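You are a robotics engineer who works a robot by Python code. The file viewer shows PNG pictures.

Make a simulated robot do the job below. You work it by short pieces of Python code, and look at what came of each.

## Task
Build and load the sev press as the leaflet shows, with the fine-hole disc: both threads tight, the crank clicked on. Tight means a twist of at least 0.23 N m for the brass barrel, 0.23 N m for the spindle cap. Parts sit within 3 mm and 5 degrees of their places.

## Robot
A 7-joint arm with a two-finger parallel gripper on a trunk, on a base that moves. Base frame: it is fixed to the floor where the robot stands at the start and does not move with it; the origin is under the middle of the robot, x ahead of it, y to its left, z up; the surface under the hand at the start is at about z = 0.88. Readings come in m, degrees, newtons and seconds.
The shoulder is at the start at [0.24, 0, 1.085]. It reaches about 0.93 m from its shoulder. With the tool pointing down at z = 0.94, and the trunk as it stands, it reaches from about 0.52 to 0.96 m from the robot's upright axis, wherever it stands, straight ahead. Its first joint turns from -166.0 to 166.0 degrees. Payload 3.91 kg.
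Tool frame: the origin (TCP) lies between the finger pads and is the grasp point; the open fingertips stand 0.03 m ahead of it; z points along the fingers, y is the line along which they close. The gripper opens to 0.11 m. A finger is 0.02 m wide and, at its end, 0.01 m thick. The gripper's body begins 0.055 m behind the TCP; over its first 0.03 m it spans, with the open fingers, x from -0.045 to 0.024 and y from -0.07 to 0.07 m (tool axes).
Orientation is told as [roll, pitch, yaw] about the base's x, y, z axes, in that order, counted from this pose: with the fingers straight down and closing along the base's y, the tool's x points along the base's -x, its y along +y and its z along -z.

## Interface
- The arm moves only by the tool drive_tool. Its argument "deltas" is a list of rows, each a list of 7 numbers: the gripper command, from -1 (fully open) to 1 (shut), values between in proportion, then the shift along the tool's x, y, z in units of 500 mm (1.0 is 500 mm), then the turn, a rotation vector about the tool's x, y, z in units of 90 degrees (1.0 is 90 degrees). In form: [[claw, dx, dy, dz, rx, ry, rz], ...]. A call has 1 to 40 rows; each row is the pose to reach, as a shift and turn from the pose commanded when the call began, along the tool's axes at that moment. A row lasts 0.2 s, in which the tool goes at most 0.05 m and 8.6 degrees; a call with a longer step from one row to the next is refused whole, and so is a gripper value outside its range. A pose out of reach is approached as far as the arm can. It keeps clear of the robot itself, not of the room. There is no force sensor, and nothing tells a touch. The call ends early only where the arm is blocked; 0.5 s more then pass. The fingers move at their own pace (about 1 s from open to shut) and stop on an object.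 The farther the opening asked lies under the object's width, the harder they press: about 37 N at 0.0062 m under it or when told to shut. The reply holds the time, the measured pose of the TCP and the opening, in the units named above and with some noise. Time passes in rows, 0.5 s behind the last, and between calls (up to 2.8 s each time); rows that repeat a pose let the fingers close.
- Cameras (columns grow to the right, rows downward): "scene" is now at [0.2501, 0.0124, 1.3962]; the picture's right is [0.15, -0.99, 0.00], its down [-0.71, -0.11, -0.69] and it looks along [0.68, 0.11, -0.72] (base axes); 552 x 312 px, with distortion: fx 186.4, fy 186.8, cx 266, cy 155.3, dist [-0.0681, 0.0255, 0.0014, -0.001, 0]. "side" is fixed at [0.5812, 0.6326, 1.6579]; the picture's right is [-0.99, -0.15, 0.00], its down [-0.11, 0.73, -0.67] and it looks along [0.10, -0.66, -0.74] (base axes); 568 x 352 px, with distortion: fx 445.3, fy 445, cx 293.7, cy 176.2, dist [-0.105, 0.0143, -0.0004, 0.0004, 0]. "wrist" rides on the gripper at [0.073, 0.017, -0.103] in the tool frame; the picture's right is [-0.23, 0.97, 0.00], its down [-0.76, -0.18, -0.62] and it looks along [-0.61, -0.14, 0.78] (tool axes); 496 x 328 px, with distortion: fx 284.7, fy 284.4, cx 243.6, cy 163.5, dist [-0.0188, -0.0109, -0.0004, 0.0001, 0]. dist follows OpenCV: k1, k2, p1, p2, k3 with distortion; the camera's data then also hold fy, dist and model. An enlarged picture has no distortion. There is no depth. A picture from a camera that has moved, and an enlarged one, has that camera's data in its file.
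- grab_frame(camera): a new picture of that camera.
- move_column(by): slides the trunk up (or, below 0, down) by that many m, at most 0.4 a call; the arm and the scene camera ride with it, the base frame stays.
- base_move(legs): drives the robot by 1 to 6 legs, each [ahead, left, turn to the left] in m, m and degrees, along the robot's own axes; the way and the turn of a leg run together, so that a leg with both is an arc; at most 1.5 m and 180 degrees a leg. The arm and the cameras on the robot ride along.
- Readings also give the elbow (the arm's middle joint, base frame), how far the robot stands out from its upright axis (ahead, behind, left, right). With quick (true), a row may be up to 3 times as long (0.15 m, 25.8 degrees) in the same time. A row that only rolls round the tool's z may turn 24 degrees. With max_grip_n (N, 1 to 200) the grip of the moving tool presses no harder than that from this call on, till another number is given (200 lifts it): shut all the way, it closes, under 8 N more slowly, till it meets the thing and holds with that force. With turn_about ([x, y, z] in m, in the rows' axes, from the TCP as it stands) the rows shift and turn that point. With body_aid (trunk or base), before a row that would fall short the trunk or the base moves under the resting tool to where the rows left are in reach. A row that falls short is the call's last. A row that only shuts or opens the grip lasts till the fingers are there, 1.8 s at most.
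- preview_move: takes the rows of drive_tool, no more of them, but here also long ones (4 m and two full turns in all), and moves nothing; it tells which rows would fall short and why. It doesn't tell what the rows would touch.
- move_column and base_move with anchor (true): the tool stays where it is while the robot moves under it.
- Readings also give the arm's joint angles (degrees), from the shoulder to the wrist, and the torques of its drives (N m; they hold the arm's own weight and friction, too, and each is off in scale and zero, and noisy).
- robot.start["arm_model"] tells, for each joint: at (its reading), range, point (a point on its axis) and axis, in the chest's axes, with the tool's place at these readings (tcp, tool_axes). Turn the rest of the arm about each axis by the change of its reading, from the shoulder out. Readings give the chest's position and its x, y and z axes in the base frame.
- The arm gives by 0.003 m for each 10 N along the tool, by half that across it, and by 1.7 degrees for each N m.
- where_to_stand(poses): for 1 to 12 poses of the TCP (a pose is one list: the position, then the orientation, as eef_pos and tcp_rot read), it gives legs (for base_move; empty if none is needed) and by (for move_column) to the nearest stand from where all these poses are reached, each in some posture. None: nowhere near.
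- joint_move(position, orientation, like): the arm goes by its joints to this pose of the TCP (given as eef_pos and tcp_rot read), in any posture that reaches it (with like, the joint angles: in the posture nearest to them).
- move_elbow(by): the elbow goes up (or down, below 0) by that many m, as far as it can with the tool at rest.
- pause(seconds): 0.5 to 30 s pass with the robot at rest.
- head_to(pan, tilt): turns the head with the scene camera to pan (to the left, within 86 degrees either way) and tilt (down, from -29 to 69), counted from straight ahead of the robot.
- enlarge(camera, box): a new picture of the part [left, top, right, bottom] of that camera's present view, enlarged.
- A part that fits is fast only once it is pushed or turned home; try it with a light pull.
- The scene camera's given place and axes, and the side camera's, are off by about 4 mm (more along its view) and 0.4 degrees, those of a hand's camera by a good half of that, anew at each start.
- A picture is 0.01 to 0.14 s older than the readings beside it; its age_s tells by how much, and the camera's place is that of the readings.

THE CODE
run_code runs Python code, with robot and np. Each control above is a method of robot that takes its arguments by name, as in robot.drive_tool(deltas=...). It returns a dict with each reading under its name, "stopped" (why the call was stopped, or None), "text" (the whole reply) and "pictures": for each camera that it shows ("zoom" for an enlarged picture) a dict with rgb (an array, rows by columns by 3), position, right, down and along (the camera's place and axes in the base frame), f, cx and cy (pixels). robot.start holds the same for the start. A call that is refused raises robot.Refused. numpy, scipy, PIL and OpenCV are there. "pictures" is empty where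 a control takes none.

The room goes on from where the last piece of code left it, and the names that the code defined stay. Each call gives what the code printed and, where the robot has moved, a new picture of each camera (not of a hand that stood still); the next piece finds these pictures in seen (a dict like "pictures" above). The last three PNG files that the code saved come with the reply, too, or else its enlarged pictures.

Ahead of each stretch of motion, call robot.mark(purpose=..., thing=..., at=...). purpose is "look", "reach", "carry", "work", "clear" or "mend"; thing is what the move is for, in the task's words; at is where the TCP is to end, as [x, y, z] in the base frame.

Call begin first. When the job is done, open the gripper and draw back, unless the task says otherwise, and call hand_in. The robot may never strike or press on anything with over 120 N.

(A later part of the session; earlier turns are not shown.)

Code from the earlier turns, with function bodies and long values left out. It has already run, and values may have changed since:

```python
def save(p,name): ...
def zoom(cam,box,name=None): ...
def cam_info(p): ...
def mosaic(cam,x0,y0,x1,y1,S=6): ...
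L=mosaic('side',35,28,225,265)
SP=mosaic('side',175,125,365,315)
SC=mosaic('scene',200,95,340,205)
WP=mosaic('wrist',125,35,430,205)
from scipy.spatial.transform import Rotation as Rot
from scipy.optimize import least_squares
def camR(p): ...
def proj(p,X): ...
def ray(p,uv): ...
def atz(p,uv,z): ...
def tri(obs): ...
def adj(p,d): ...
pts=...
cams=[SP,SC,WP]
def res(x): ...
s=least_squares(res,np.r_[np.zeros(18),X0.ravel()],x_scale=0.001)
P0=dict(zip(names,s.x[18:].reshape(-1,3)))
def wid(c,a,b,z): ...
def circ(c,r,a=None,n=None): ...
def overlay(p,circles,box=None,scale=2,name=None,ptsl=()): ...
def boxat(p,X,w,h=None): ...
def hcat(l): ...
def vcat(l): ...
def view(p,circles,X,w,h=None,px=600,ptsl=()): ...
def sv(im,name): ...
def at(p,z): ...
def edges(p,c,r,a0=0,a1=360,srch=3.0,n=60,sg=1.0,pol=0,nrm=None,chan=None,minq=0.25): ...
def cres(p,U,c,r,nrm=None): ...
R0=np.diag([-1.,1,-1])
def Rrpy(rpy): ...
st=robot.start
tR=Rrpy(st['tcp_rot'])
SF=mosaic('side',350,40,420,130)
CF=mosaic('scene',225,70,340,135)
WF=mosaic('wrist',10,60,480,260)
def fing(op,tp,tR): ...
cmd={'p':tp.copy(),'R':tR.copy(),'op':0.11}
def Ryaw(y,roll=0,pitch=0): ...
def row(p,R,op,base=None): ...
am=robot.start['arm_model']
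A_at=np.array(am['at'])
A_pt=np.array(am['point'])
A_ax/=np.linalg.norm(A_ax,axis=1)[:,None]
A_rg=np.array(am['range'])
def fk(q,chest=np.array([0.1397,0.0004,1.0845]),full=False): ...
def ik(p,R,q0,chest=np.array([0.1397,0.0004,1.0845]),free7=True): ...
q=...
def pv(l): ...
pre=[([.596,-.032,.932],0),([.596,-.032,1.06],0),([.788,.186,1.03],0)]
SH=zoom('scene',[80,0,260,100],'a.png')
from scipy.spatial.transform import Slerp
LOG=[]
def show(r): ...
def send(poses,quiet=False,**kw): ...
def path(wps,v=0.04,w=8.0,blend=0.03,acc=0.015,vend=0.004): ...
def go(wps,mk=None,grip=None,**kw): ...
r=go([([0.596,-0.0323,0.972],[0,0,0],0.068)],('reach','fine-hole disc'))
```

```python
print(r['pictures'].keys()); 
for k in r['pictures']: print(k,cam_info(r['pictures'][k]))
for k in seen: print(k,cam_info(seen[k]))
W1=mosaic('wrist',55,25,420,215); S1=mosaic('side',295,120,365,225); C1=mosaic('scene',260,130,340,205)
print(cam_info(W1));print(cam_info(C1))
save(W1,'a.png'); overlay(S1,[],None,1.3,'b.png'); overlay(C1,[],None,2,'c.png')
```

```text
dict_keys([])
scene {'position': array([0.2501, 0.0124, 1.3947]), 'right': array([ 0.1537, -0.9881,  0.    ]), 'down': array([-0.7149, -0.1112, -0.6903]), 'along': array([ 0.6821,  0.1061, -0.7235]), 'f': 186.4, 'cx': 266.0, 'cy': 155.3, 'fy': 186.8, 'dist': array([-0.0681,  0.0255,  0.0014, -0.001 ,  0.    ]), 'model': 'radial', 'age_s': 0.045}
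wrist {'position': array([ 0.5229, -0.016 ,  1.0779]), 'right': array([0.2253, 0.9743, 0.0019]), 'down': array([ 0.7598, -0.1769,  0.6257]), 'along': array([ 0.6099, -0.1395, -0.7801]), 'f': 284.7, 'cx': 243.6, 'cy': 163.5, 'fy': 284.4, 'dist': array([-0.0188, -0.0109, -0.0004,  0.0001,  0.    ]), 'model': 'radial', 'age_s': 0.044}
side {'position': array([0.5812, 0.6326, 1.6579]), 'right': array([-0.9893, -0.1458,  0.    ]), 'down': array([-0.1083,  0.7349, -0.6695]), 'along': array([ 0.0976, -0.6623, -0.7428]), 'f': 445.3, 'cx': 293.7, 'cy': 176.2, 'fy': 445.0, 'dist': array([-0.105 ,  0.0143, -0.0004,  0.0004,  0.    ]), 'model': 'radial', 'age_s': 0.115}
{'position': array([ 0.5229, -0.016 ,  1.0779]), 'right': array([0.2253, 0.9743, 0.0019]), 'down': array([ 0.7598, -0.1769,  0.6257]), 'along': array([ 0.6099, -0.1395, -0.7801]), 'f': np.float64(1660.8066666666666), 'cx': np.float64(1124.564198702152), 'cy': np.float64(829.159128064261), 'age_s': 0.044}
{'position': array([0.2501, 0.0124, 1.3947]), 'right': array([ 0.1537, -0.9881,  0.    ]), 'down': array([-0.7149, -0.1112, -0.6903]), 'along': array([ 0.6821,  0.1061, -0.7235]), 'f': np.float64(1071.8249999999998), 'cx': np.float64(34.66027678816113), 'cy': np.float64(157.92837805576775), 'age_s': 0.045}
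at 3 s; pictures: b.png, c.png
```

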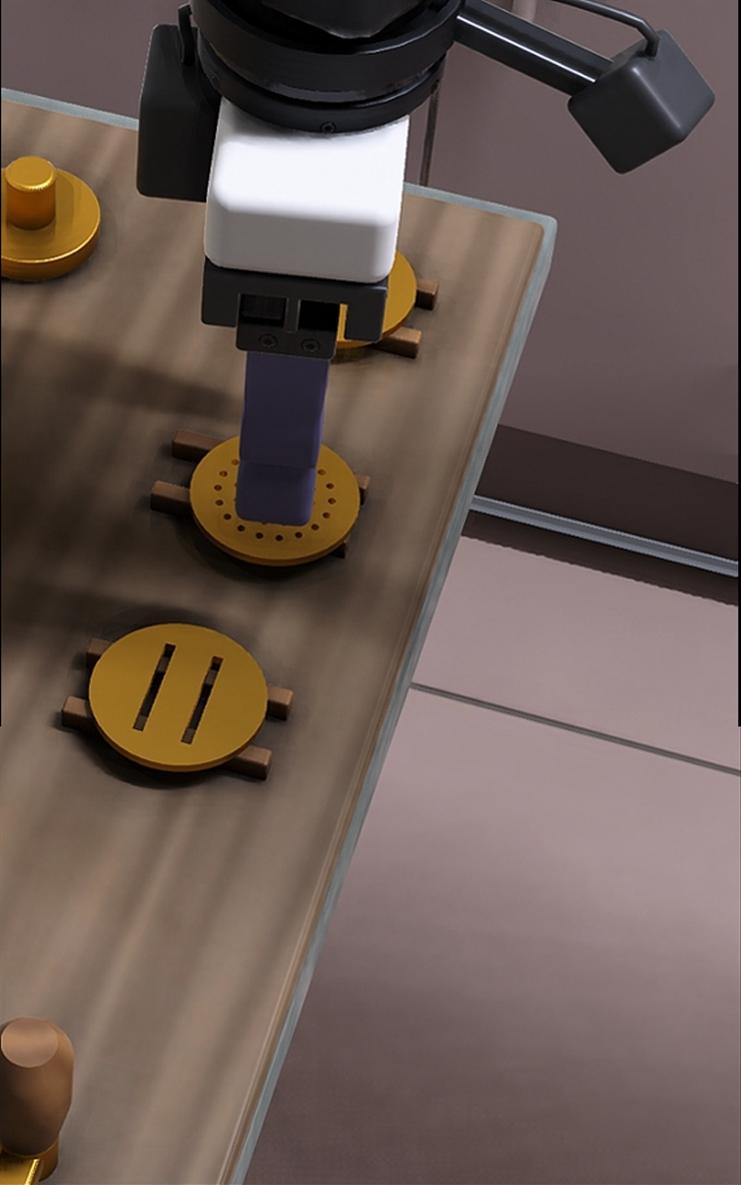

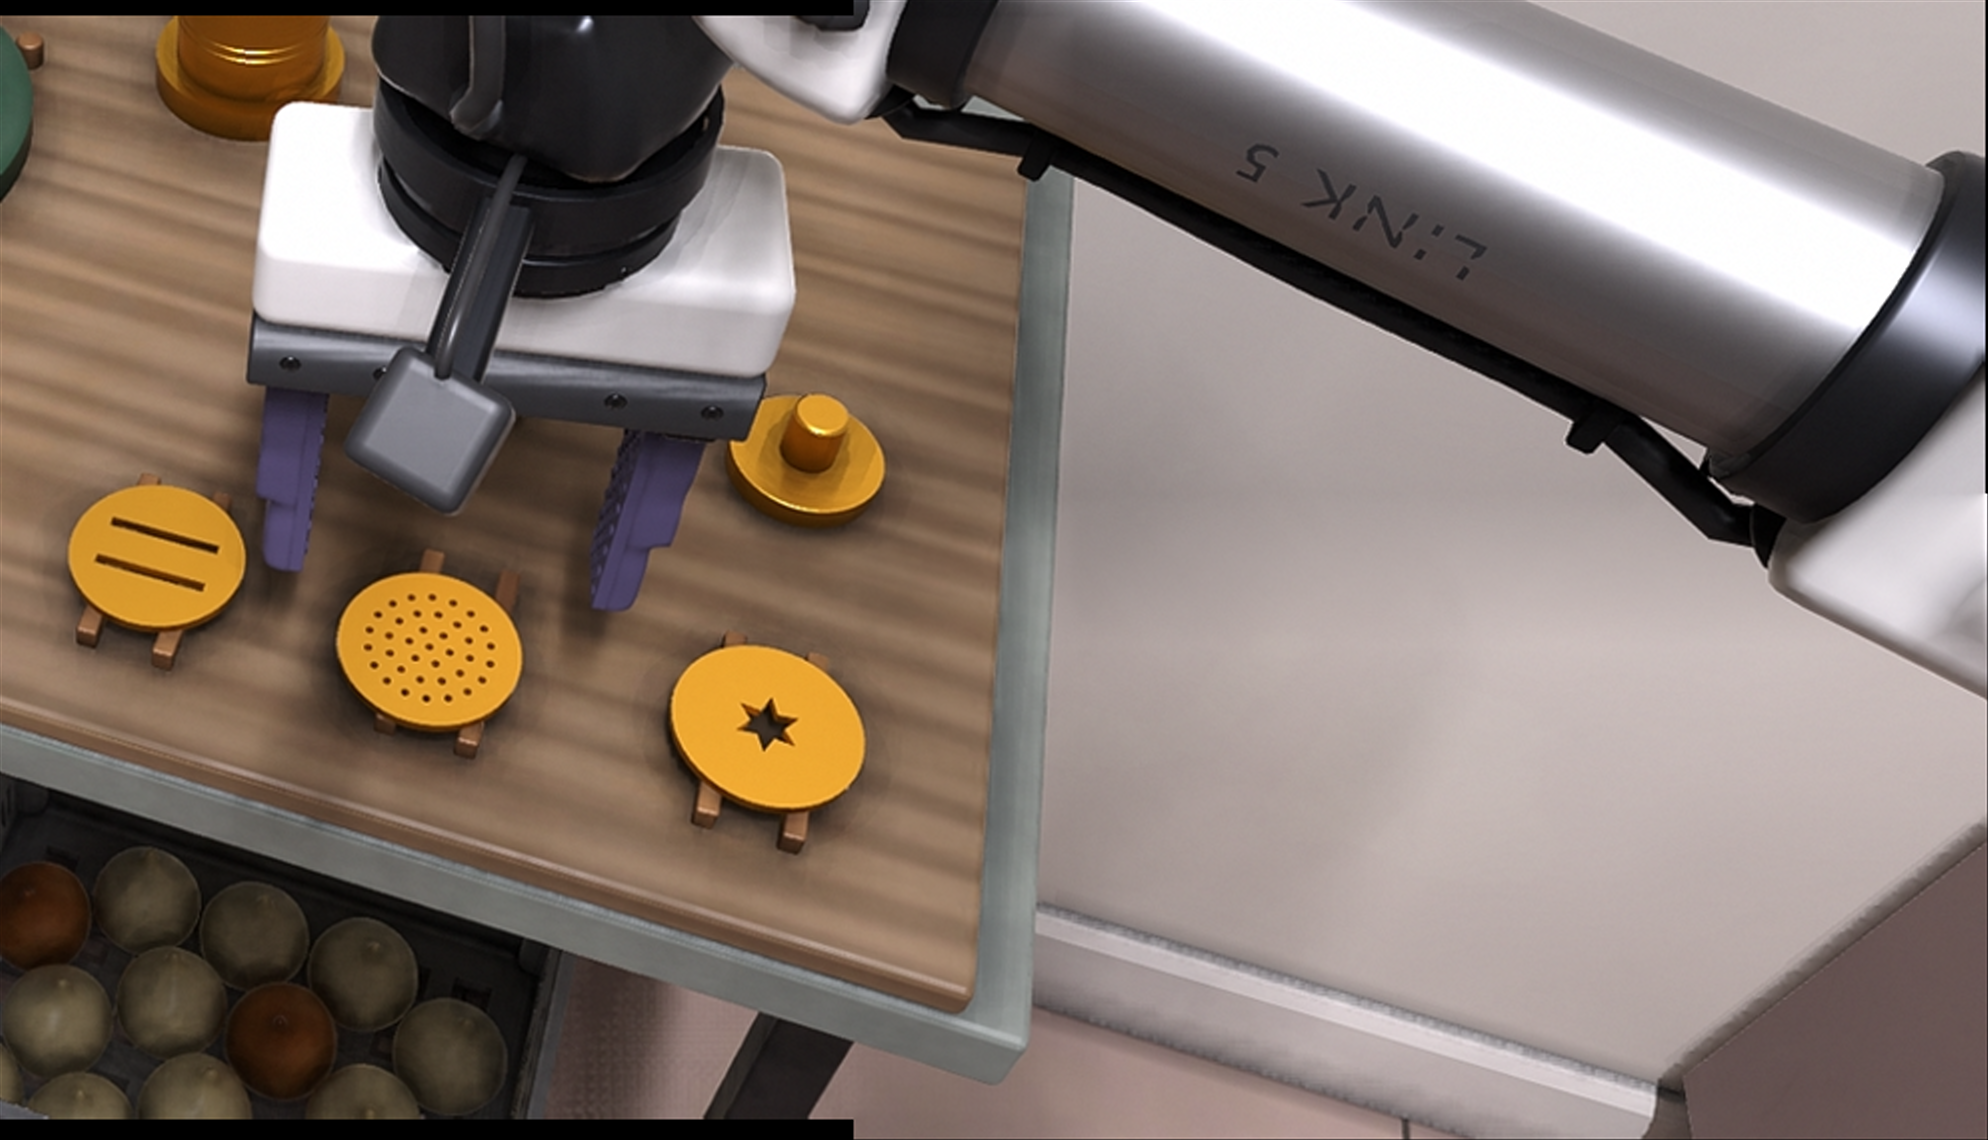

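```python
# tool pose from the wrist camera's pose
Wn=robot.start['pictures']['wrist']
mounts=[(Wn,st['eef_pos'],st['tcp_rot']),(seen['wrist'],LOG[-1]['eef_pos'],LOG[-1]['tcp_rot'])]
def mount():
    ts=[];Rs=[]
    for c,p,o in mounts:
        R=Rrpy(o); ts.append(R.T@(c['position']-np.array(p))); Rs.append(R.T@camR(c))
    return np.mean(ts,0),Rot.from_matrix(np.array(Rs)).mean().as_matrix(),np.array(ts)
MT,MR,ts=mount(); print(ts,MR.T)
def toolof(c):
    R=camR(c)@MR.T; return c['position']-R@MT,R
def rpyof(R): return Rot.from_matrix(R@R0.T).as_euler('xyz',degrees=True)
for c in (WP,W1): print(toolof(c)[0],rpyof(toolof(c)[1]))
CAL={'side':s.x[:6].copy(),'scene':s.x[6:12].copy(),'wrist':np.r_[tR.T@s.x[12:15],tR.T@s.x[15:18]]}
def cal(p,kind,CAL_=None):
    d=(CAL_ or CAL)[kind]
    if kind=='wrist':
        R=camR(p)@MR.T; d=np.r_[R@d[:3],R@d[3:]]
    return adj(p,d)
q=cal(W1,'wrist'); t1=toolof(W1)
overlay(q,[(P0[k],.025) for k in('fine','star','slot')],[0,0,1990,1200],1,'a.png',proj(q,fing(.072,*t1)))
```

```text
[[ 0.072   0.0166 -0.104 ]
 [ 0.0729  0.0169 -0.1049]] [[-0.2251  0.9743 -0.0019]
 [-0.762  -0.1772 -0.6229]
 [-0.6072 -0.1388  0.7823]]
[0.5242 0.0236 1.2229] [-0.0555 -0.1019  0.0115]
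[ 0.5957 -0.0329  0.9738] [-0.0444 -0.1981 -0.0115]
at 3 s; pictures: a.png
```

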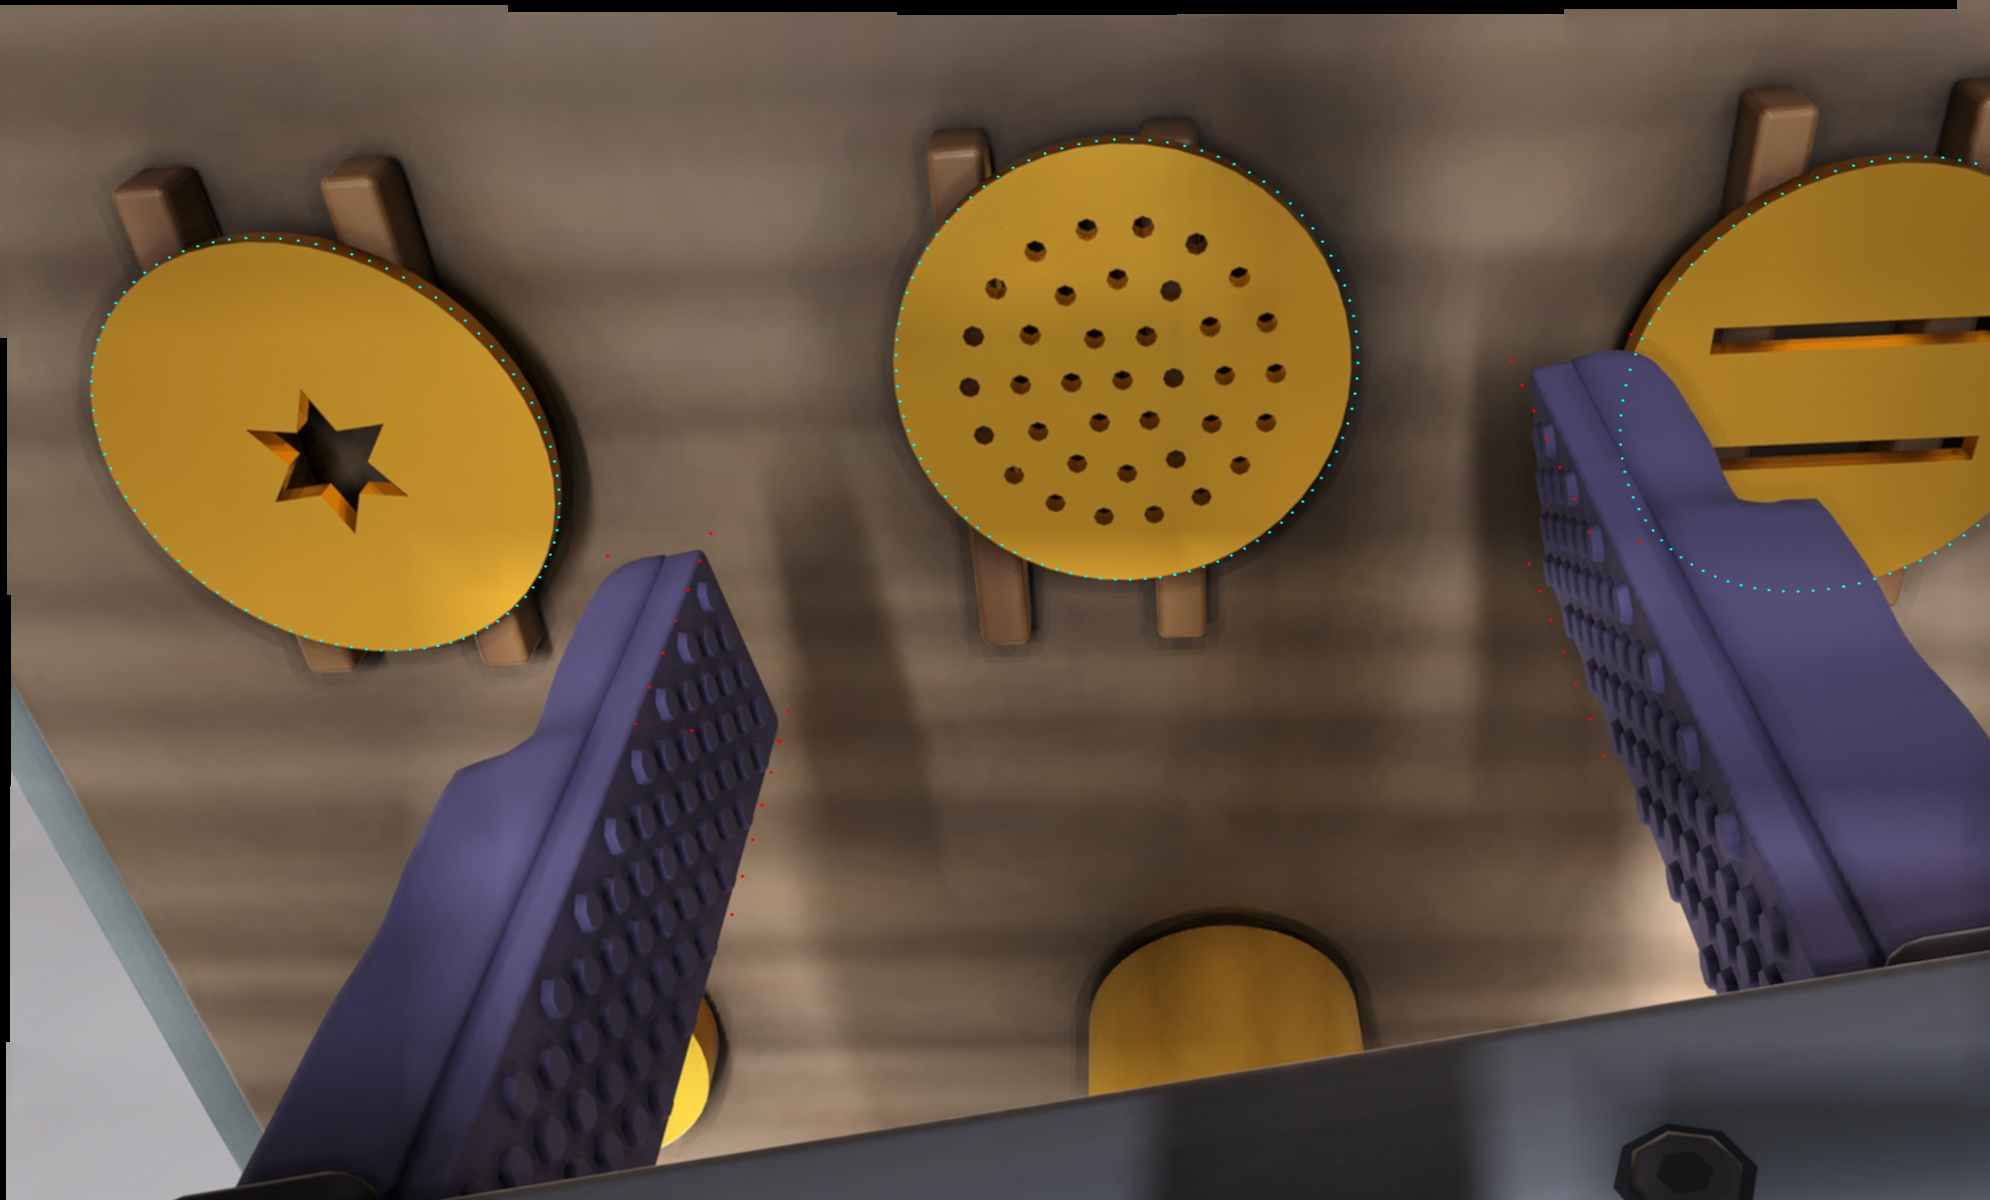

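```python
class BA:
    def __init__(s): s.v={};s.pr={};s.obs=[]
    def add(s,k,val,sig=None,mean=None):
        s.v[k]=np.atleast_1d(np.array(val,float)).copy()
        if sig is not None: s.pr[k]=(s.v[k].copy() if mean is None else np.array(mean,float),np.ones(len(s.v[k]))*sig)
    def unpack(s,x,keys):
        V=dict(s.v);i=0
        for k in keys: n=len(s.v[k]);V[k]=x[i:i+n];i+=n
        return V
    def solve(s,keys=None,obs=None):
        keys=keys or list(s.v); obs=s.obs if obs is None else obs
        def f(x):
            V=s.unpack(x,keys); V['_c']={}
            return np.concatenate([(V[k]-s.pr[k][0])/s.pr[k][1] for k in keys if k in s.pr]+[np.ravel(o[1](V)) for o in obs])
        r=least_squares(f,np.concatenate([s.v[k] for k in keys]),x_scale=1e-3,loss='soft_l1',f_scale=1.5,max_nfev=25)
        s.v=s.unpack(r.x,keys); Cv=np.linalg.pinv(r.jac.T@r.jac,rcond=1e-14); s.sd=s.unpack(np.sqrt(np.diag(Cv)),keys); s.keys=keys
    def report(s,keys=None,obs=True):
        for k in keys or s.keys: print(k,s.v[k]*1000,'+-',(s.sd[k]*1000).round(2))
        if obs:
            V=dict(s.v);V['_c']={}
            print('; '.join('%s %.1f'%(o[0],np.sqrt(np.sum(np.square(o[1](V))))) for o in s.obs))
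B=BA()
B.add('side',CAL['side'],np.r_[[.004]*3,[np.radians(.35)]*3],np.zeros(6))
B.add('scene',CAL['scene'],np.r_[[.004]*3,[np.radians(.35)]*3],np.zeros(6))
B.add('wrist',CAL['wrist'],np.r_[[.002]*3,[np.radians(.2)]*3],np.zeros(6))
B.add('mt',np.zeros(3),.0004)
def kindof(p): return 'side' if p['position'][2]>1.6 else ('scene' if p['position'][0]<0.35 else 'wrist')
def cv_(V,p):
    c=V.setdefault('_c',{})
    if id(p) not in c: c[id(p)]=cal(p,kindof(p),V)
    return c[id(p)]
def K(p): return cal(p,kindof(p),B.v)
def Vn(): V=dict(B.v);V['_c']={};return V
def ptobs(name,p,uv,fn,sg=1.0):
    B.obs.append((name,lambda V:(proj(cv_(V,p),fn(V))[0]-np.array(uv))/sg))
def tl(V,wp,x):
    t,R=toolof(wp); return t+R@(np.array(x)+V['mt'])
def cobs(name,p,fn,sg=0.5,add=True,**kw):
    cc=fn(Vn()); q=K(p); U=edges(q,cc[0],cc[1],nrm=cc[2] if len(cc)>2 else None,**kw)
    for k in q:
        if k.startswith('_g'): p[k]=q[k]
    if len(U)<5: print('few',name); return None
    w=sg*np.sqrt(len(U)/6)
    o=(name,lambda V:cres(cv_(V,p),U,*fn(V))/w,p,U)
    if add: B.obs.append(o)
    return o
def xyz(a,z): return np.array([a[0],a[1],float(np.ravel(z)[0])])
for k in('fine','star','slot'): B.add(k,P0[k][:2])
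B.add('disc',[.9065,.025])
for k in('fine','star','slot'):
    for nm,p in(('SP',SP),('SC',SC),('WP',WP),('W1',W1),('C1',C1)):
        if nm=='W1' and k=='slot': continue
        cobs(k+nm,p,lambda V,k=k:(xyz(V[k],V['disc'][0]),V['disc'][1]),srch=9 if nm=='W1' else 3.5,pol=-1,chan=[1,.6,-.5],sg=1 if nm=='W1' else .4)
B.add('stand',P0['ring'][:2]);B.add('plate',[.9858,.0575])
for nm,p,a in(('SP',SP,(100,260)),('SP',SP,(-70,70)),('SC',SC,(-60,60)),('SC',SC,(190,270)),('WP',WP,(-60,0))):
    cobs('plate'+nm,p,lambda V:(xyz(V['stand'],V['plate'][0]),V['plate'][1]),srch=5,a0=a[0],a1=a[1],sg=.6,n=30)
B.add('barrel',P0['barrel'][:2]);B.add('bar_in',[1.0016,.0228])
for nm,p in(('SP',SP),('SC',SC)): cobs('barin'+nm,p,lambda V:(xyz(V['barrel'],V['bar_in'][0]),V['bar_in'][1]),srch=3.5,pol=1,sg=.6)
B.add('cap',P0['spindle'][:2]);B.add('captop',[.9145,.0297])
for nm,p in(('SP',SP),('SC',SC),('WP',WP)): cobs('cap'+nm,p,lambda V:(xyz(V['cap'],V['captop'][0]),V['captop'][1]),srch=3.5,pol=-1,chan=[1,.6,-.5],sg=.6)
B.add('piston',P0['piston'][:2]);B.add('pistop',[.9055,.022])
for nm,p in(('SP',SP),('SC',SC),('WP',WP)): cobs('pis'+nm,p,lambda V:(xyz(V['piston'],V['pistop'][0]),V['pistop'][1]),srch=3.5,pol=-1,chan=[1,.6,-.5],sg=.6)
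B.add('dough',P0['dough'][:2]);B.add('dotop',[.9635,.020])
for nm,p in(('SP',SP),('SC',SC),('WP',WP)): cobs('do'+nm,p,lambda V:(xyz(V['dough'],V['dotop'][0]),V['dotop'][1]),srch=3.5,pol=-1,chan=[1,.6,-.5],a0=-110,a1=110,sg=.6)
B.add('hub',P0['hub'])
for p,u in zip(cams,pts['hub']): ptobs('hub',p,u,lambda V:V['hub'],1.)
B.add('tip',[.0095,.0005,.03],[.001,.001,.0006]); B.add('op1',[.072],.001); B.add('op0',[.11],.0003)
def tipf(wp,op,sx,sy): return lambda V:tl(V,wp,[sx*V['tip'][0],sy*(V[op][0]/2+V['tip'][1]),V['tip'][2]])
for p,wp,op,sc,l in[(W1,W1,'op1',1,[(1,-1,701,550),(-1,-1,779,722),(1,1,1533,371)]),(WF,WF,'op0',.6,[(1,-1,467,231),(-1,-1,519,328),(1,1,1215,69),(-1,1,1215,196)]),(CF,WF,'op0',1.8,[(1,1,284,566),(1,-1,957,632)]),(C1,W1,'op1',2,[(1,1,302,571),(1,-1,592,607)])]:
    for sx,sy,u,v in l: ptobs('tip',p,(u/sc,v/sc),tipf(wp,op,sx,sy),3 if p is wp else 1.2)
B.add('scr',[.024,.054,.03,-.062])
def scrf(wp,i): return lambda V:tl(V,wp,[V['scr'][0],[-V['scr'][1],-V['scr'][2],V['scr'][2],V['scr'][1]][i],V['scr'][3]])
for p,wp,sc,l in[(WF,WF,.6,[(0,118,732),(1,391,692),(2,1168,578),(3,1544,523)]),(CF,WF,1.8,[(0,1026,88),(1,856,77),(2,457,49),(3,297,40)]),(C1,W1,2,[(0,712,412),(1,616,401),(3,290,362)])]:
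    for i,u,v in l: ptobs('scr',p,(u/sc,v/sc),scrf(wp,i),5 if p is wp else 1.)
B.add('fs',[.006,.02,-.05],[.003,.01,.02])
for p,wp,op,sc,l in[(SF,WF,'op0',1.6,[(-1,331,460),(1,402,467)]),(S1,W1,'op1',1.3,[(-1,267,342),(1,310,346)])]:
    for sx,u,v in l: ptobs('fs',p,(u/sc,v/sc),lambda V,wp=wp,op=op,sx=sx:tl(V,wp,[sx*V['fs'][0],V[op][0]/2+V['fs'][1],V['fs'][2]]),1.2)
B.add('fo',[.008],.002)
for p,wp,op,sc,u in[(SF,WF,'op0',1.6,(295,817)),(S1,W1,'op1',1.3,(272,524))]:
    ptobs('fo',p,np.array(u)/sc,lambda V,wp=wp,op=op:tl(V,wp,[0,V[op][0]/2+V['fo'][0],V['tip'][2]]),1.5)
B.solve();B.report()
```

```text
side [ 2.9322 -2.5163  1.116  -0.3789  2.9388 -0.155 ] +- [0.98 0.89 1.29 0.96 0.81 1.47]
scene [ 3.2455  0.5274 -4.904  -3.4864  9.7276  0.1035] +- [0.62 0.51 0.81 0.48 0.64 1.28]
wrist [-0.4459 -0.514   2.8422 -0.57   -0.028   1.642 ] +- [0.45 0.4  0.8  0.41 0.36 1.26]
mt [ 0.0732  0.0385 -0.1104] +- [0.39 0.39 0.4 ]
fine [596.3684 -33.3819] +- [0.45 0.4 ]
star [ 585.5939 -122.4656] +- [0.47 0.43]
slot [616.1931  43.5944] +- [0.46 0.41]
disc [903.5158  24.8449] +- [0.81 0.03]
stand [788.6587 183.6028] +- [0.57 0.5 ]
plate [981.6931  57.5737] +- [0.83 0.09]
barrel [836.2045  39.2764] +- [0.56 0.58]
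bar_in [996.5021  23.3175] +- [0.86 0.11]
cap [817.9776 -68.8364] +- [0.55 0.52]
captop [909.8719  29.6255] +- [0.87 0.07]
piston [ 683.3733 -140.4788] +- [0.51 0.47]
pistop [902.2187  22.1267] +- [0.87 0.06]
dough [703.7335 -42.5945] +- [0.47 0.44]
dotop [960.0225  20.3707] +- [0.82 0.08]
hub [652.3079 263.866  910.1963] +- [0.63 0.49 0.92]
tip [ 9.6234  0.5399 29.7458] +- [0.14 0.22 0.61]
op1 [72.2948] +- [0.44]
op0 [109.9886] +- [0.29]
scr [ 22.9155  45.6958  25.0817 -63.6465] +- [0.3  0.16 0.13 0.71]
fs [  5.4543  17.2855 -49.6596] +- [0.17 1.64 1.7 ]
fo [9.3781] +- [0.71]
fineSP 0.8; fineSC 1.1; fineWP 1.3; fineW1 0.9; fineC1 0.6; starSP 0.8; starSC 0.9; starWP 1.2; starW1 0.6; starC1 1.1; slotSP 1.0; slotSC 1.3; slotWP 0.6; slotC1 1.3; plateSP 0.3; plateSP 4.9; plateSC 0.7; plateSC 0.6; plateWP 10.7; barinSP 5.9; barinSC 6.5; capSP 0.8; capSC 0.6; capWP 0.7; pisSP 1.1; pisSC 1.6; pisWP 0.7; doSP 0.8; doSC 0.6; doWP 0.7; hub 0.3; hub 0.8; hub 0.5; tip 0.3; tip 0.8; tip 0.5; tip 0.9; tip 0.7; tip 0.3; tip 2.7; tip 0.4; tip 0.7; tip 0.6; tip 0.5; scr 0.1; scr 0.1; scr 0.0; scr 0.1; scr 0.1; scr 0.4; scr 0.6; scr 0.4; scr 0.5; scr 0.9; scr 0.7; fs 0.2; fs 0.3; fs 0.3; fs 0.2; fo 2.0; fo 1.1
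at 3 s; pictures: none, as the robot has not moved
```

```python
B.obs=[o for o in B.obs if o[0] not in('plateWP',)]
def now(cam='wrist'): return robot.grab_frame(camera=cam)['pictures'][cam]
def where(r=None):
    w=now(); r=r or LOG[-1]
    mounts.append((w,r['eef_pos'],r['tcp_rot']))
    t,R=toolof(w); print('tool',t,rpyof(R).round(2),'err mm',(t-cmd['p'])*1000); return t,R
r=go([([0.5964,-0.0334,0.929],[0,0,0],0.064)],('reach','fine-hole disc'),v=.02,acc=.008,vend=.002)
t,R=where()
```

```text
t 4.5 pos [0.5956, -0.0325, 0.93] rot [0.0, -0.2, 0.0] op 0.065 stopped None
  q [71.6, 97.5, -84.3, 131.4, -80.8, 89.1, -119.9] tq [0.34, 12.75, 7.9, -1.07, 0.21, 0.19, 0.09] chest [0.1402, 0.0001, 1.0839]
  cmd [ 0.5964 -0.0334  0.929 ] err mm [-0.8  0.9  1. ]
tool [ 0.5958 -0.032   0.9289] [-0.02 -0.2  -0.07] err mm [-0.5738  1.4124 -0.1408]
at 4 s; pictures: scene, wrist, side
```

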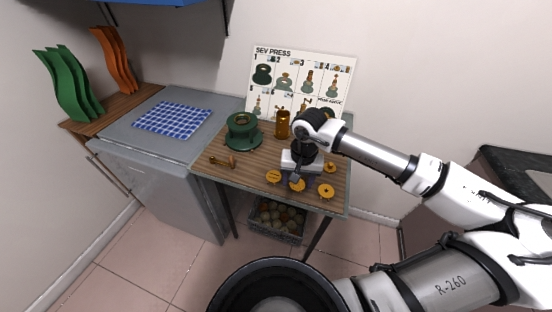

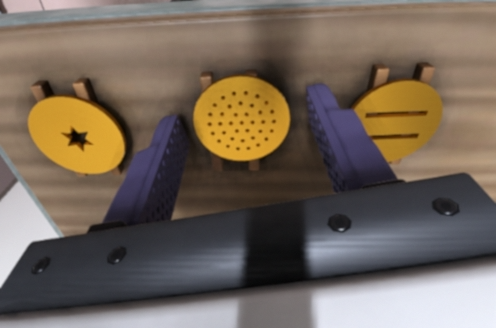

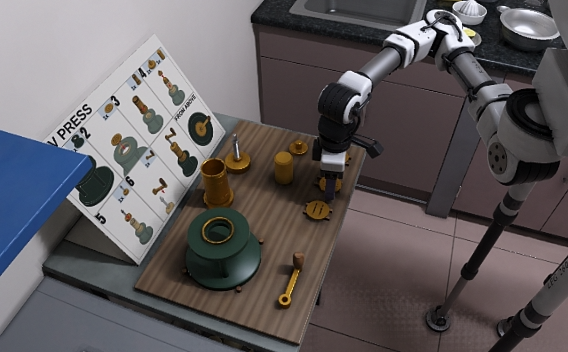

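```python
W2=mosaic('wrist',160,55,350,190); S2=zoom('side',[290,160,385,219]); C2=zoom('scene',[252,155,344,207])
t,R=toolof(W2)
def tips(op,t,R): return t+np.array([[sx*.0096,sy*(op/2+.0005),.0297] for sx in(-1,1) for sy in(-1,1)])@R.T
cl=[(xyz(B.v['fine'],B.v['disc'][0]),.02485)]
ims=[view(K(p),cl,cl[0][0],.05,.04,px=900,ptsl=proj(K(p),tips(.065,t,R))) for p in(W2,S2,C2)]
sv(vcat([ims[0],hcat(ims[1:])]),'a.png')
o=cobs('fineW2',W2,lambda V:(xyz(V['fine'],V['disc'][0]),V['disc'][1]),srch=14,pol=-1,chan=[1,.6,-.5],sg=1,add=False)
B.add('tmp',[.5964,-.0334,.9035]); B.solve(['tmp'],[('x',lambda V:cres(K(W2),o[3],V['tmp'],.02485))]); print(B.v.pop('tmp'))
```

```text
[ 0.5972 -0.0336  0.9017]
at 4 s; pictures: a.png
```

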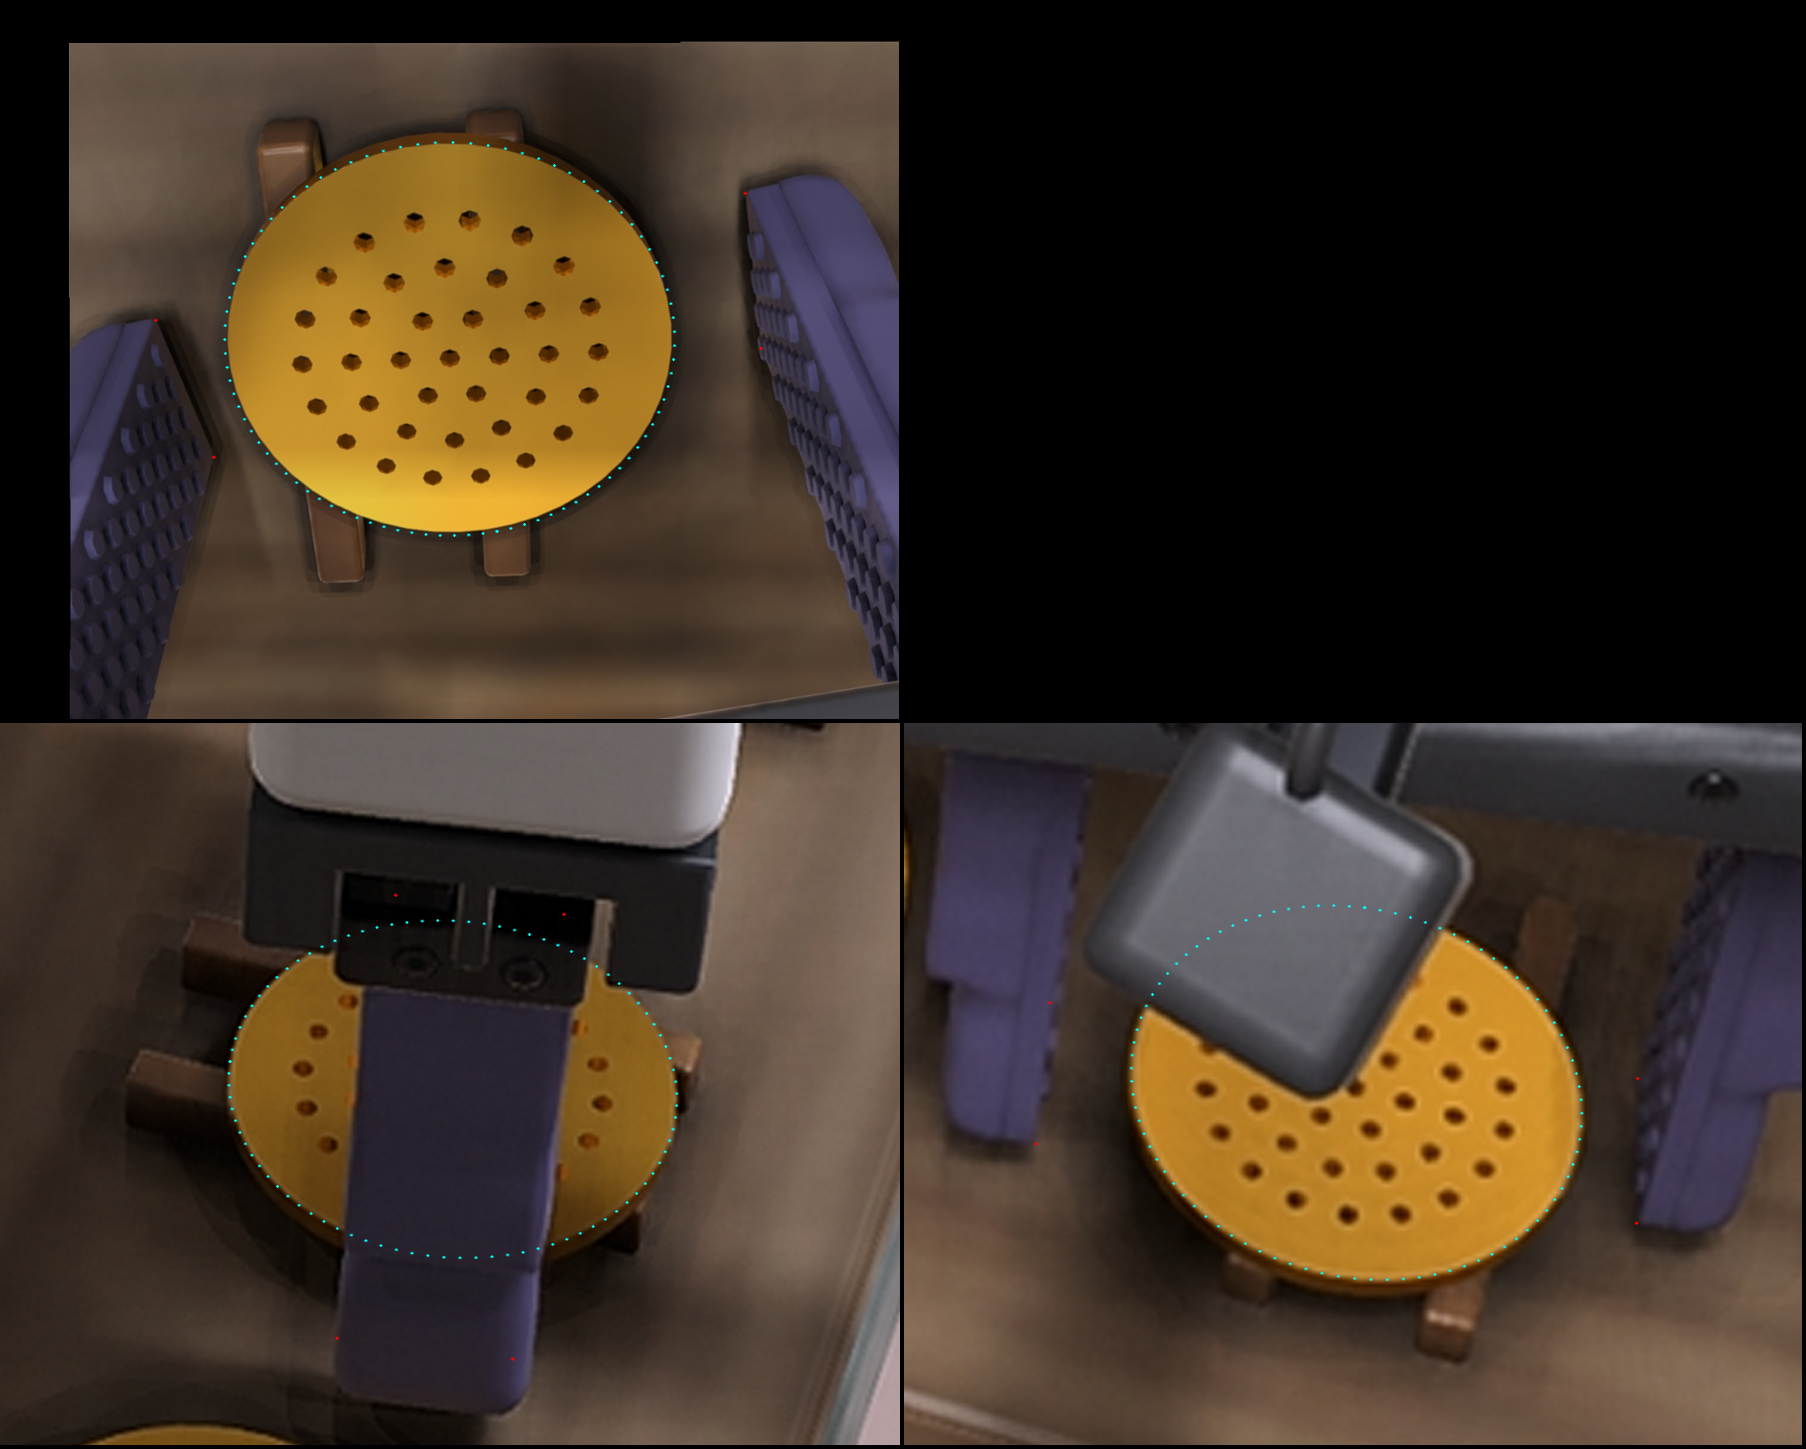

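```python
print(C2['position'],W2['position'],W1['position'])
B.obs.append(o)
for k in ('star','slot'): pass
cobs('fineC2',C2,lambda V:(xyz(V['fine'],V['disc'][0]),V['disc'][1]),srch=3.5,pol=-1,chan=[1,.6,-.5],sg=.4,a0=-60,a1=100)
B.solve();B.report(['side','scene','wrist','mt','fine','disc','stand','plate','tip'])
```

```text
[0.2502 0.0125 1.3947] [ 0.523  -0.0151  1.033 ] [ 0.5229 -0.016   1.0779]
side [ 3.3777 -0.9446  1.9957 -0.6792  2.4077 -1.2387] +- [0.99 0.87 1.33 1.   0.8  1.47]
scene [ 2.5391  0.6887 -4.4641 -3.3408  9.4336 -0.7091] +- [0.67 0.52 0.79 0.48 0.72 1.28]
wrist [-0.1626 -0.4532  2.493  -0.7723 -0.4314  2.522 ] +- [0.45 0.4  0.79 0.38 0.34 1.27]
mt [ 0.0595  0.021  -0.0932] +- [0.39 0.39 0.4 ]
fine [596.525  -33.4935] +- [0.44 0.4 ]
disc [902.9157  24.8938] +- [0.79 0.03]
stand [789.4185 183.8011] +- [0.56 0.51]
plate [981.3835  57.7044] +- [0.84 0.08]
tip [ 9.6504  0.7034 29.7873] +- [0.14 0.22 0.6 ]
fineSP 0.8; fineSC 0.9; fineWP 1.7; fineW1 1.6; fineC1 0.9; starSP 0.8; starSC 1.3; starWP 1.9; starW1 3.2; starC1 1.3; slotSP 0.9; slotSC 1.2; slotWP 0.6; slotC1 1.1; plateSP 0.4; plateSP 4.9; plateSC 0.6; plateSC 0.7; barinSP 5.9; barinSC 6.5; capSP 0.8; capSC 0.7; capWP 0.7; pisSP 1.1; pisSC 1.6; pisWP 0.7; doSP 0.8; doSC 0.6; doWP 0.7; hub 0.4; hub 0.8; hub 0.6; tip 0.5; tip 0.9; tip 0.4; tip 0.6; tip 0.9; tip 0.4; tip 2.8; tip 0.7; tip 0.5; tip 0.9; tip 0.5; scr 0.1; scr 0.1; scr 0.1; scr 0.3; scr 0.1; scr 0.4; scr 0.7; scr 0.3; scr 0.9; scr 1.2; scr 0.8; fs 0.2; fs 0.3; fs 0.5; fs 0.2; fo 2.2; fo 1.0; fineW2 5.2; fineC2 1.5
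at 4 s; pictures: none, as the robot has not moved
```

```python
robot.mark(purpose='reach',thing='fine-hole disc',at=[.5965,-.0338,.928])
p=np.array([.5966,-.0338,.928])
r=send([(p,Ryaw(0),0.064),(p,Ryaw(0),0.04),(p,Ryaw(0),0.04)],max_grip_n=16)
t,R=where()
W3=mosaic('wrist',160,55,350,190); overlay(W3,[],None,.7,'a.png')
```

```text
t 6.2 pos [0.5978, -0.0324, 0.9287] rot [0.0, -0.2, 0.0] op 0.0485 stopped None
  q [71.6, 97.4, -84.5, 131.3, -81.0, 89.0, -120.0] tq [0.29, 11.85, 8.1, -1.31, 0.1, 0.01, 0.12] chest [0.1401, -0.0, 1.0839]
  cmd [ 0.5966 -0.0338  0.928 ] err mm [1.2 1.4 0.7]
tool [ 0.5973 -0.0337  0.928 ] [-0.01 -0.19 -0.15] err mm [0.6707 0.1313 0.0336]
at 6 s; pictures: scene, wrist, side, a.png
```

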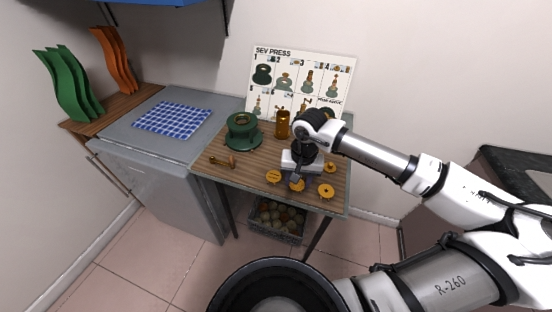

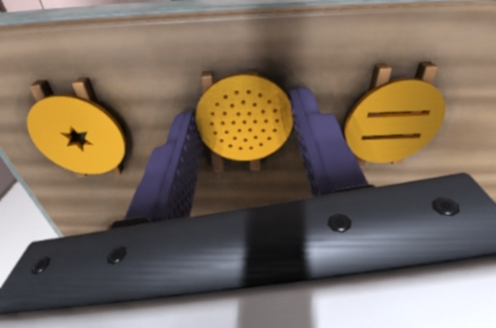

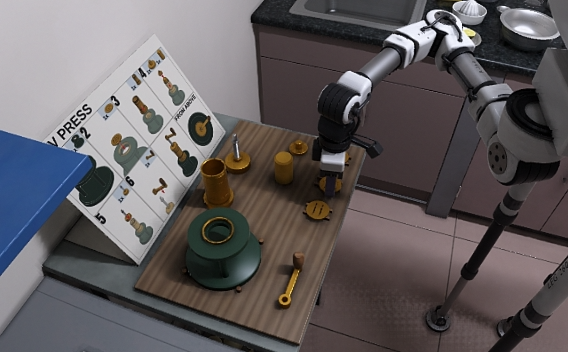

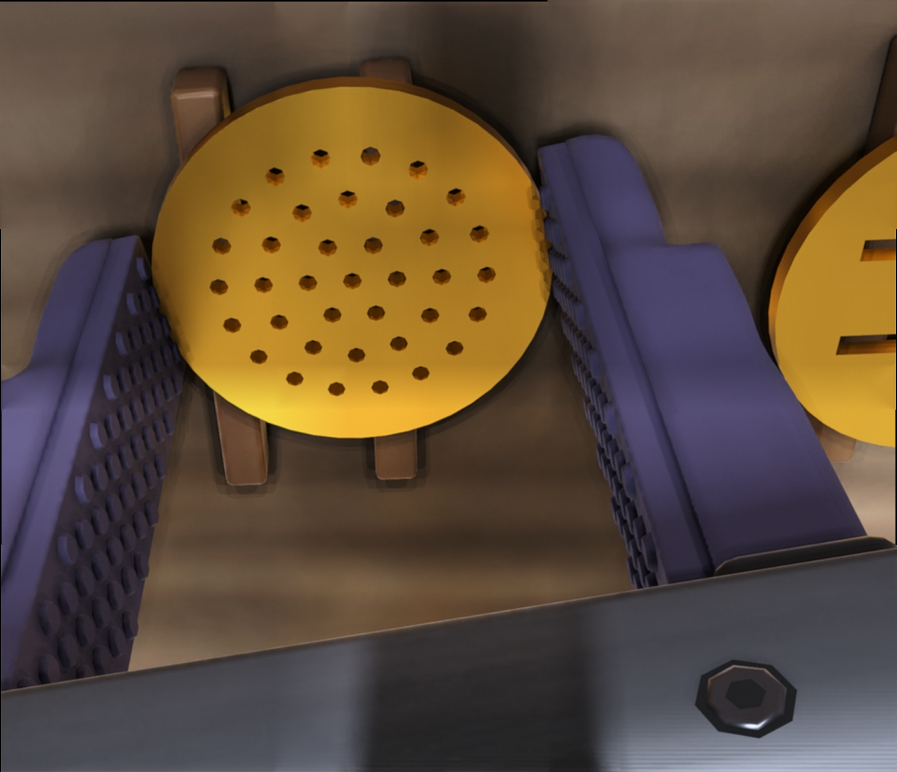

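```python
r=go([([.5966,-.0338,1.0],[0,0,0],.04),([.72,.105,1.06],[0,0,0],.04),([.7894,.1838,1.06],[0,0,0],.04),([.7894,.1838,1.034],[0,0,0],.04)],('carry','fine-hole disc'),blend=.04)
t,R=where()
W4=mosaic('wrist',130,10,370,190); S4=mosaic('side',175,185,260,270); C4=mosaic('scene',215,95,275,150)
sv(hcat([overlay(W4,[],None,.6),overlay(S4,[],None,1)]),'a.png'); overlay(C4,[],None,2,'b.png')
```

```text
t 9.3 pos [0.7882, 0.1868, 1.0334] rot [0.0, -0.1, 0.0] op 0.0488 stopped None
  q [22.5, 106.6, -86.3, 79.3, -74.3, 96.4, -121.8] tq [0.68, 17.41, 8.69, -2.53, 0.06, 0.09, 0.1] chest [0.1401, -0.0, 1.0839]
  cmd [0.7894 0.1838 1.034 ] err mm [-1.2  3.  -0.6]
tool [0.7887 0.1859 1.0344] [-0.1  -0.14 -0.09] err mm [-0.6938  2.1383  0.4037]
at 9 s; pictures: scene, wrist, side, b.png
```

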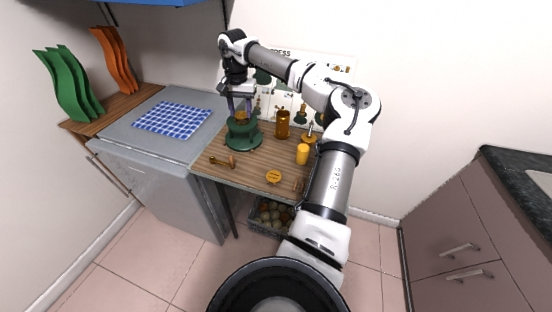

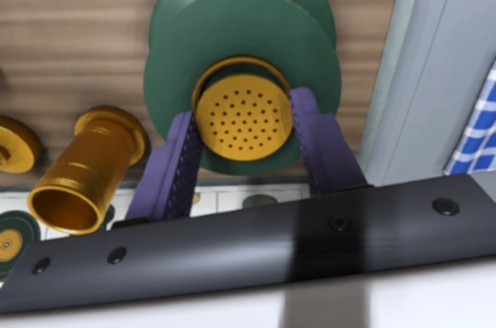

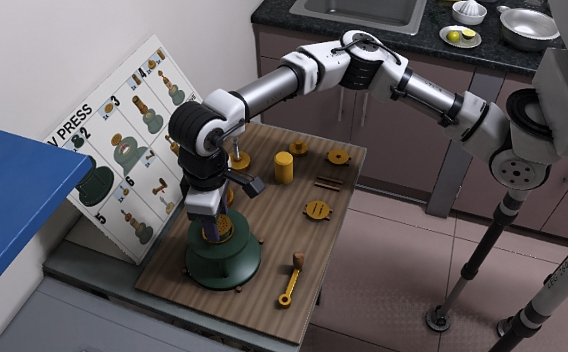

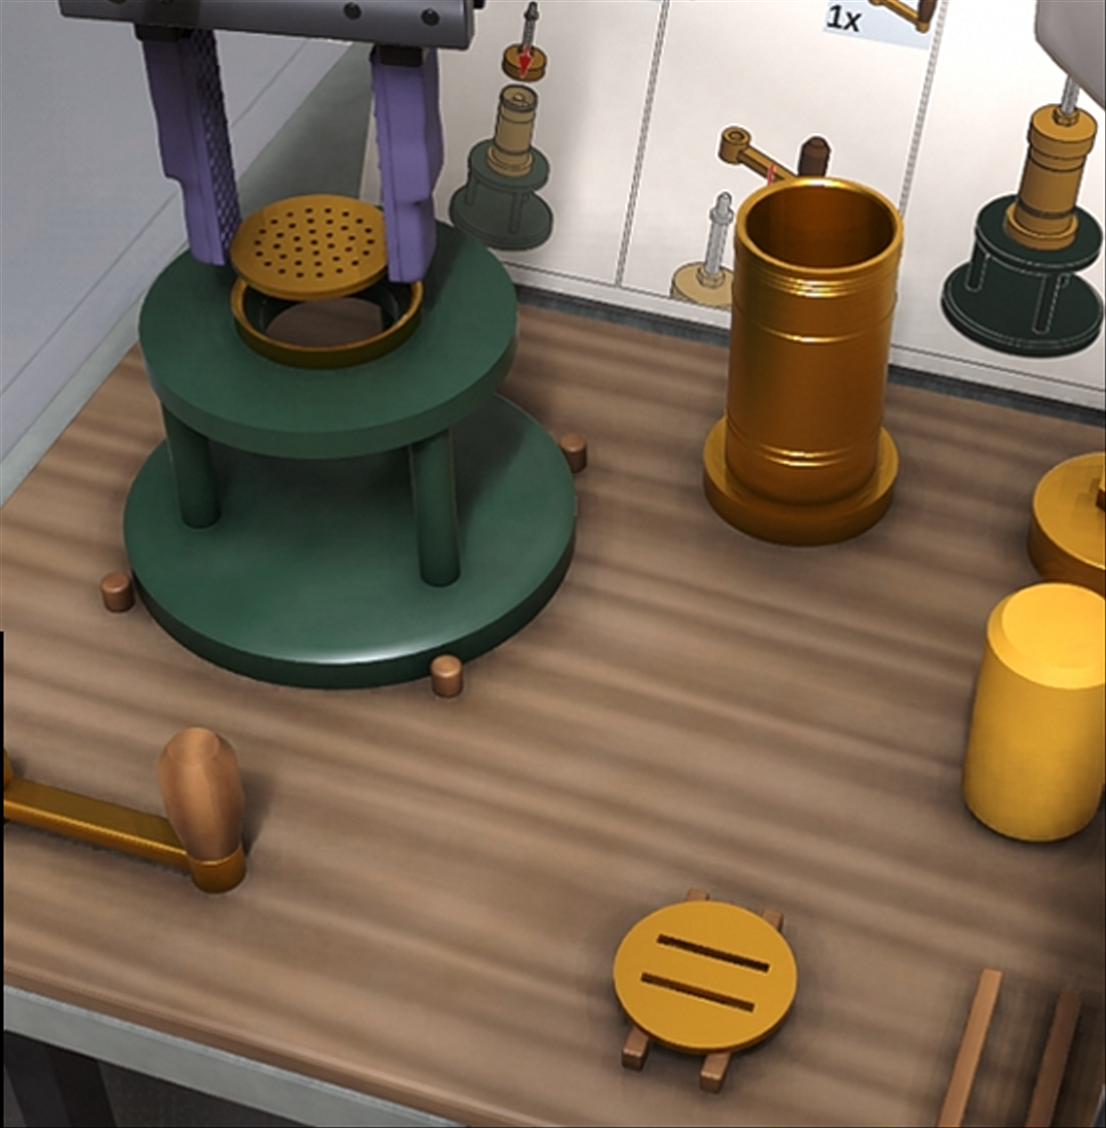

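```python
def nz(name,*ps,sig=.0005):
    B.add(name,np.zeros(3),sig)
    for p in ps: p['nz']=name
def cv_(V,p):
    c=V.setdefault('_c',{})
    if id(p) not in c:
        q=cal(p,kindof(p),V)
        if 'nz' in p: q['position']=q['position']+V[p['nz']]
        c[id(p)]=q
    return c[id(p)]
def K(p): return cv_(Vn(),p)
def tl(V,wp,x):
    t,R=toolof(wp); return t+R@(np.array(x)+V['mt'])+(V[wp['nz']] if 'nz' in wp else 0)
nz('n0',WP,WF);nz('n1',W1);nz('n2',W2);nz('n3',W3);nz('n4',W4)
B.obs=[o for o in B.obs if not o[0].startswith('barin')]
B.solve();B.report(['side','scene','wrist','mt','fine','disc','stand','plate','tip','n0','n1','n2'])
B.add('dit',[0.0005,0,.025]); B.add('ring',[.9875,.0288])
def cl4(V): return [(tl(V,W4,V['dit']),V['disc'][1]),(xyz(V['stand'],V['plate'][0]),V['plate'][1]),(xyz(V['stand'],V['ring'][0]),V['ring'][1])]
cl=cl4(Vn())
sv(hcat([view(K(p),cl,cl[2][0]+[0,0,.005],.065,px=660) for p in(W4,S4,C4)]),'a.png')
```

```text
code16:17: RuntimeWarning: invalid value encountered in sqrt
  s.v=s.unpack(r.x,keys); Cv=np.linalg.pinv(r.jac.T@r.jac,rcond=1e-14); s.sd=s.unpack(np.sqrt(np.diag(Cv)),keys); s.keys=keys
side [ 2.3697  0.2783  2.672  -0.7893  1.9239  0.3554] +- [1.23 1.62 1.83 1.08 1.32 1.59]
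scene [ 1.6963  0.1903 -4.5688 -3.1716  8.1664  0.8806] +- [1.04 0.73 1.15 0.76 1.39 1.53]
wrist [ 0.0542 -0.5752  2.5002 -1.0077 -1.6987  0.7892] +- [0.48 0.42 0.82 0.84 1.34 1.5 ]
mt [ 0.0364  0.018  -0.0896] +- [0.39 0.39 0.4 ]
fine [596.9475 -33.4684] +- [0.59 0.51]
disc [902.423   24.9538] +- [0.99 0.06]
stand [789.7629 184.6093] +- [0.82 0.77]
plate [981.201   57.8008] +- [0.98 0.15]
tip [ 9.6831  0.7419 29.7948] +- [0.14 0.25 0.6 ]
n0 [-0.2751 -0.045   0.0686] +- [0.41 0.35 0.46]
n1 [ 0.4537 -0.0769 -0.7608] +- [0.35 0.31 0.5 ]
n2 [-0.1962  0.1155  0.6346] +- [0.37 0.32 0.55]
fineSP 0.8; fineSC 1.0; fineWP 1.3; fineW1 0.6; fineC1 0.8; starSP 0.8; starSC 0.9; starWP 1.1; starW1 0.7; starC1 1.1; slotSP 1.1; slotSC 1.1; slotWP 0.6; slotC1 1.1; plateSP 0.4; plateSP 4.8; plateSC 0.6; plateSC 0.8; capSP 0.7; capSC 0.6; capWP 0.7; pisSP 1.1; pisSC 1.6; pisWP 0.8; doSP 0.8; doSC 0.7; doWP 0.7; hub 0.4; hub 0.9; hub 0.6; tip 0.2; tip 0.9; tip 0.5; tip 1.0; tip 0.7; tip 0.1; tip 2.5; tip 0.5; tip 0.5; tip 0.6; tip 0.5; scr 0.1; scr 0.1; scr 0.2; scr 0.2; scr 0.1; scr 0.3; scr 0.6; scr 0.4; scr 0.6; scr 1.0; scr 0.8; fs 0.3; fs 0.3; fs 0.4; fs 0.3; fo 1.5; fo 0.9; fineW2 0.8; fineC2 1.5
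at 9 s; pictures: a.png
```

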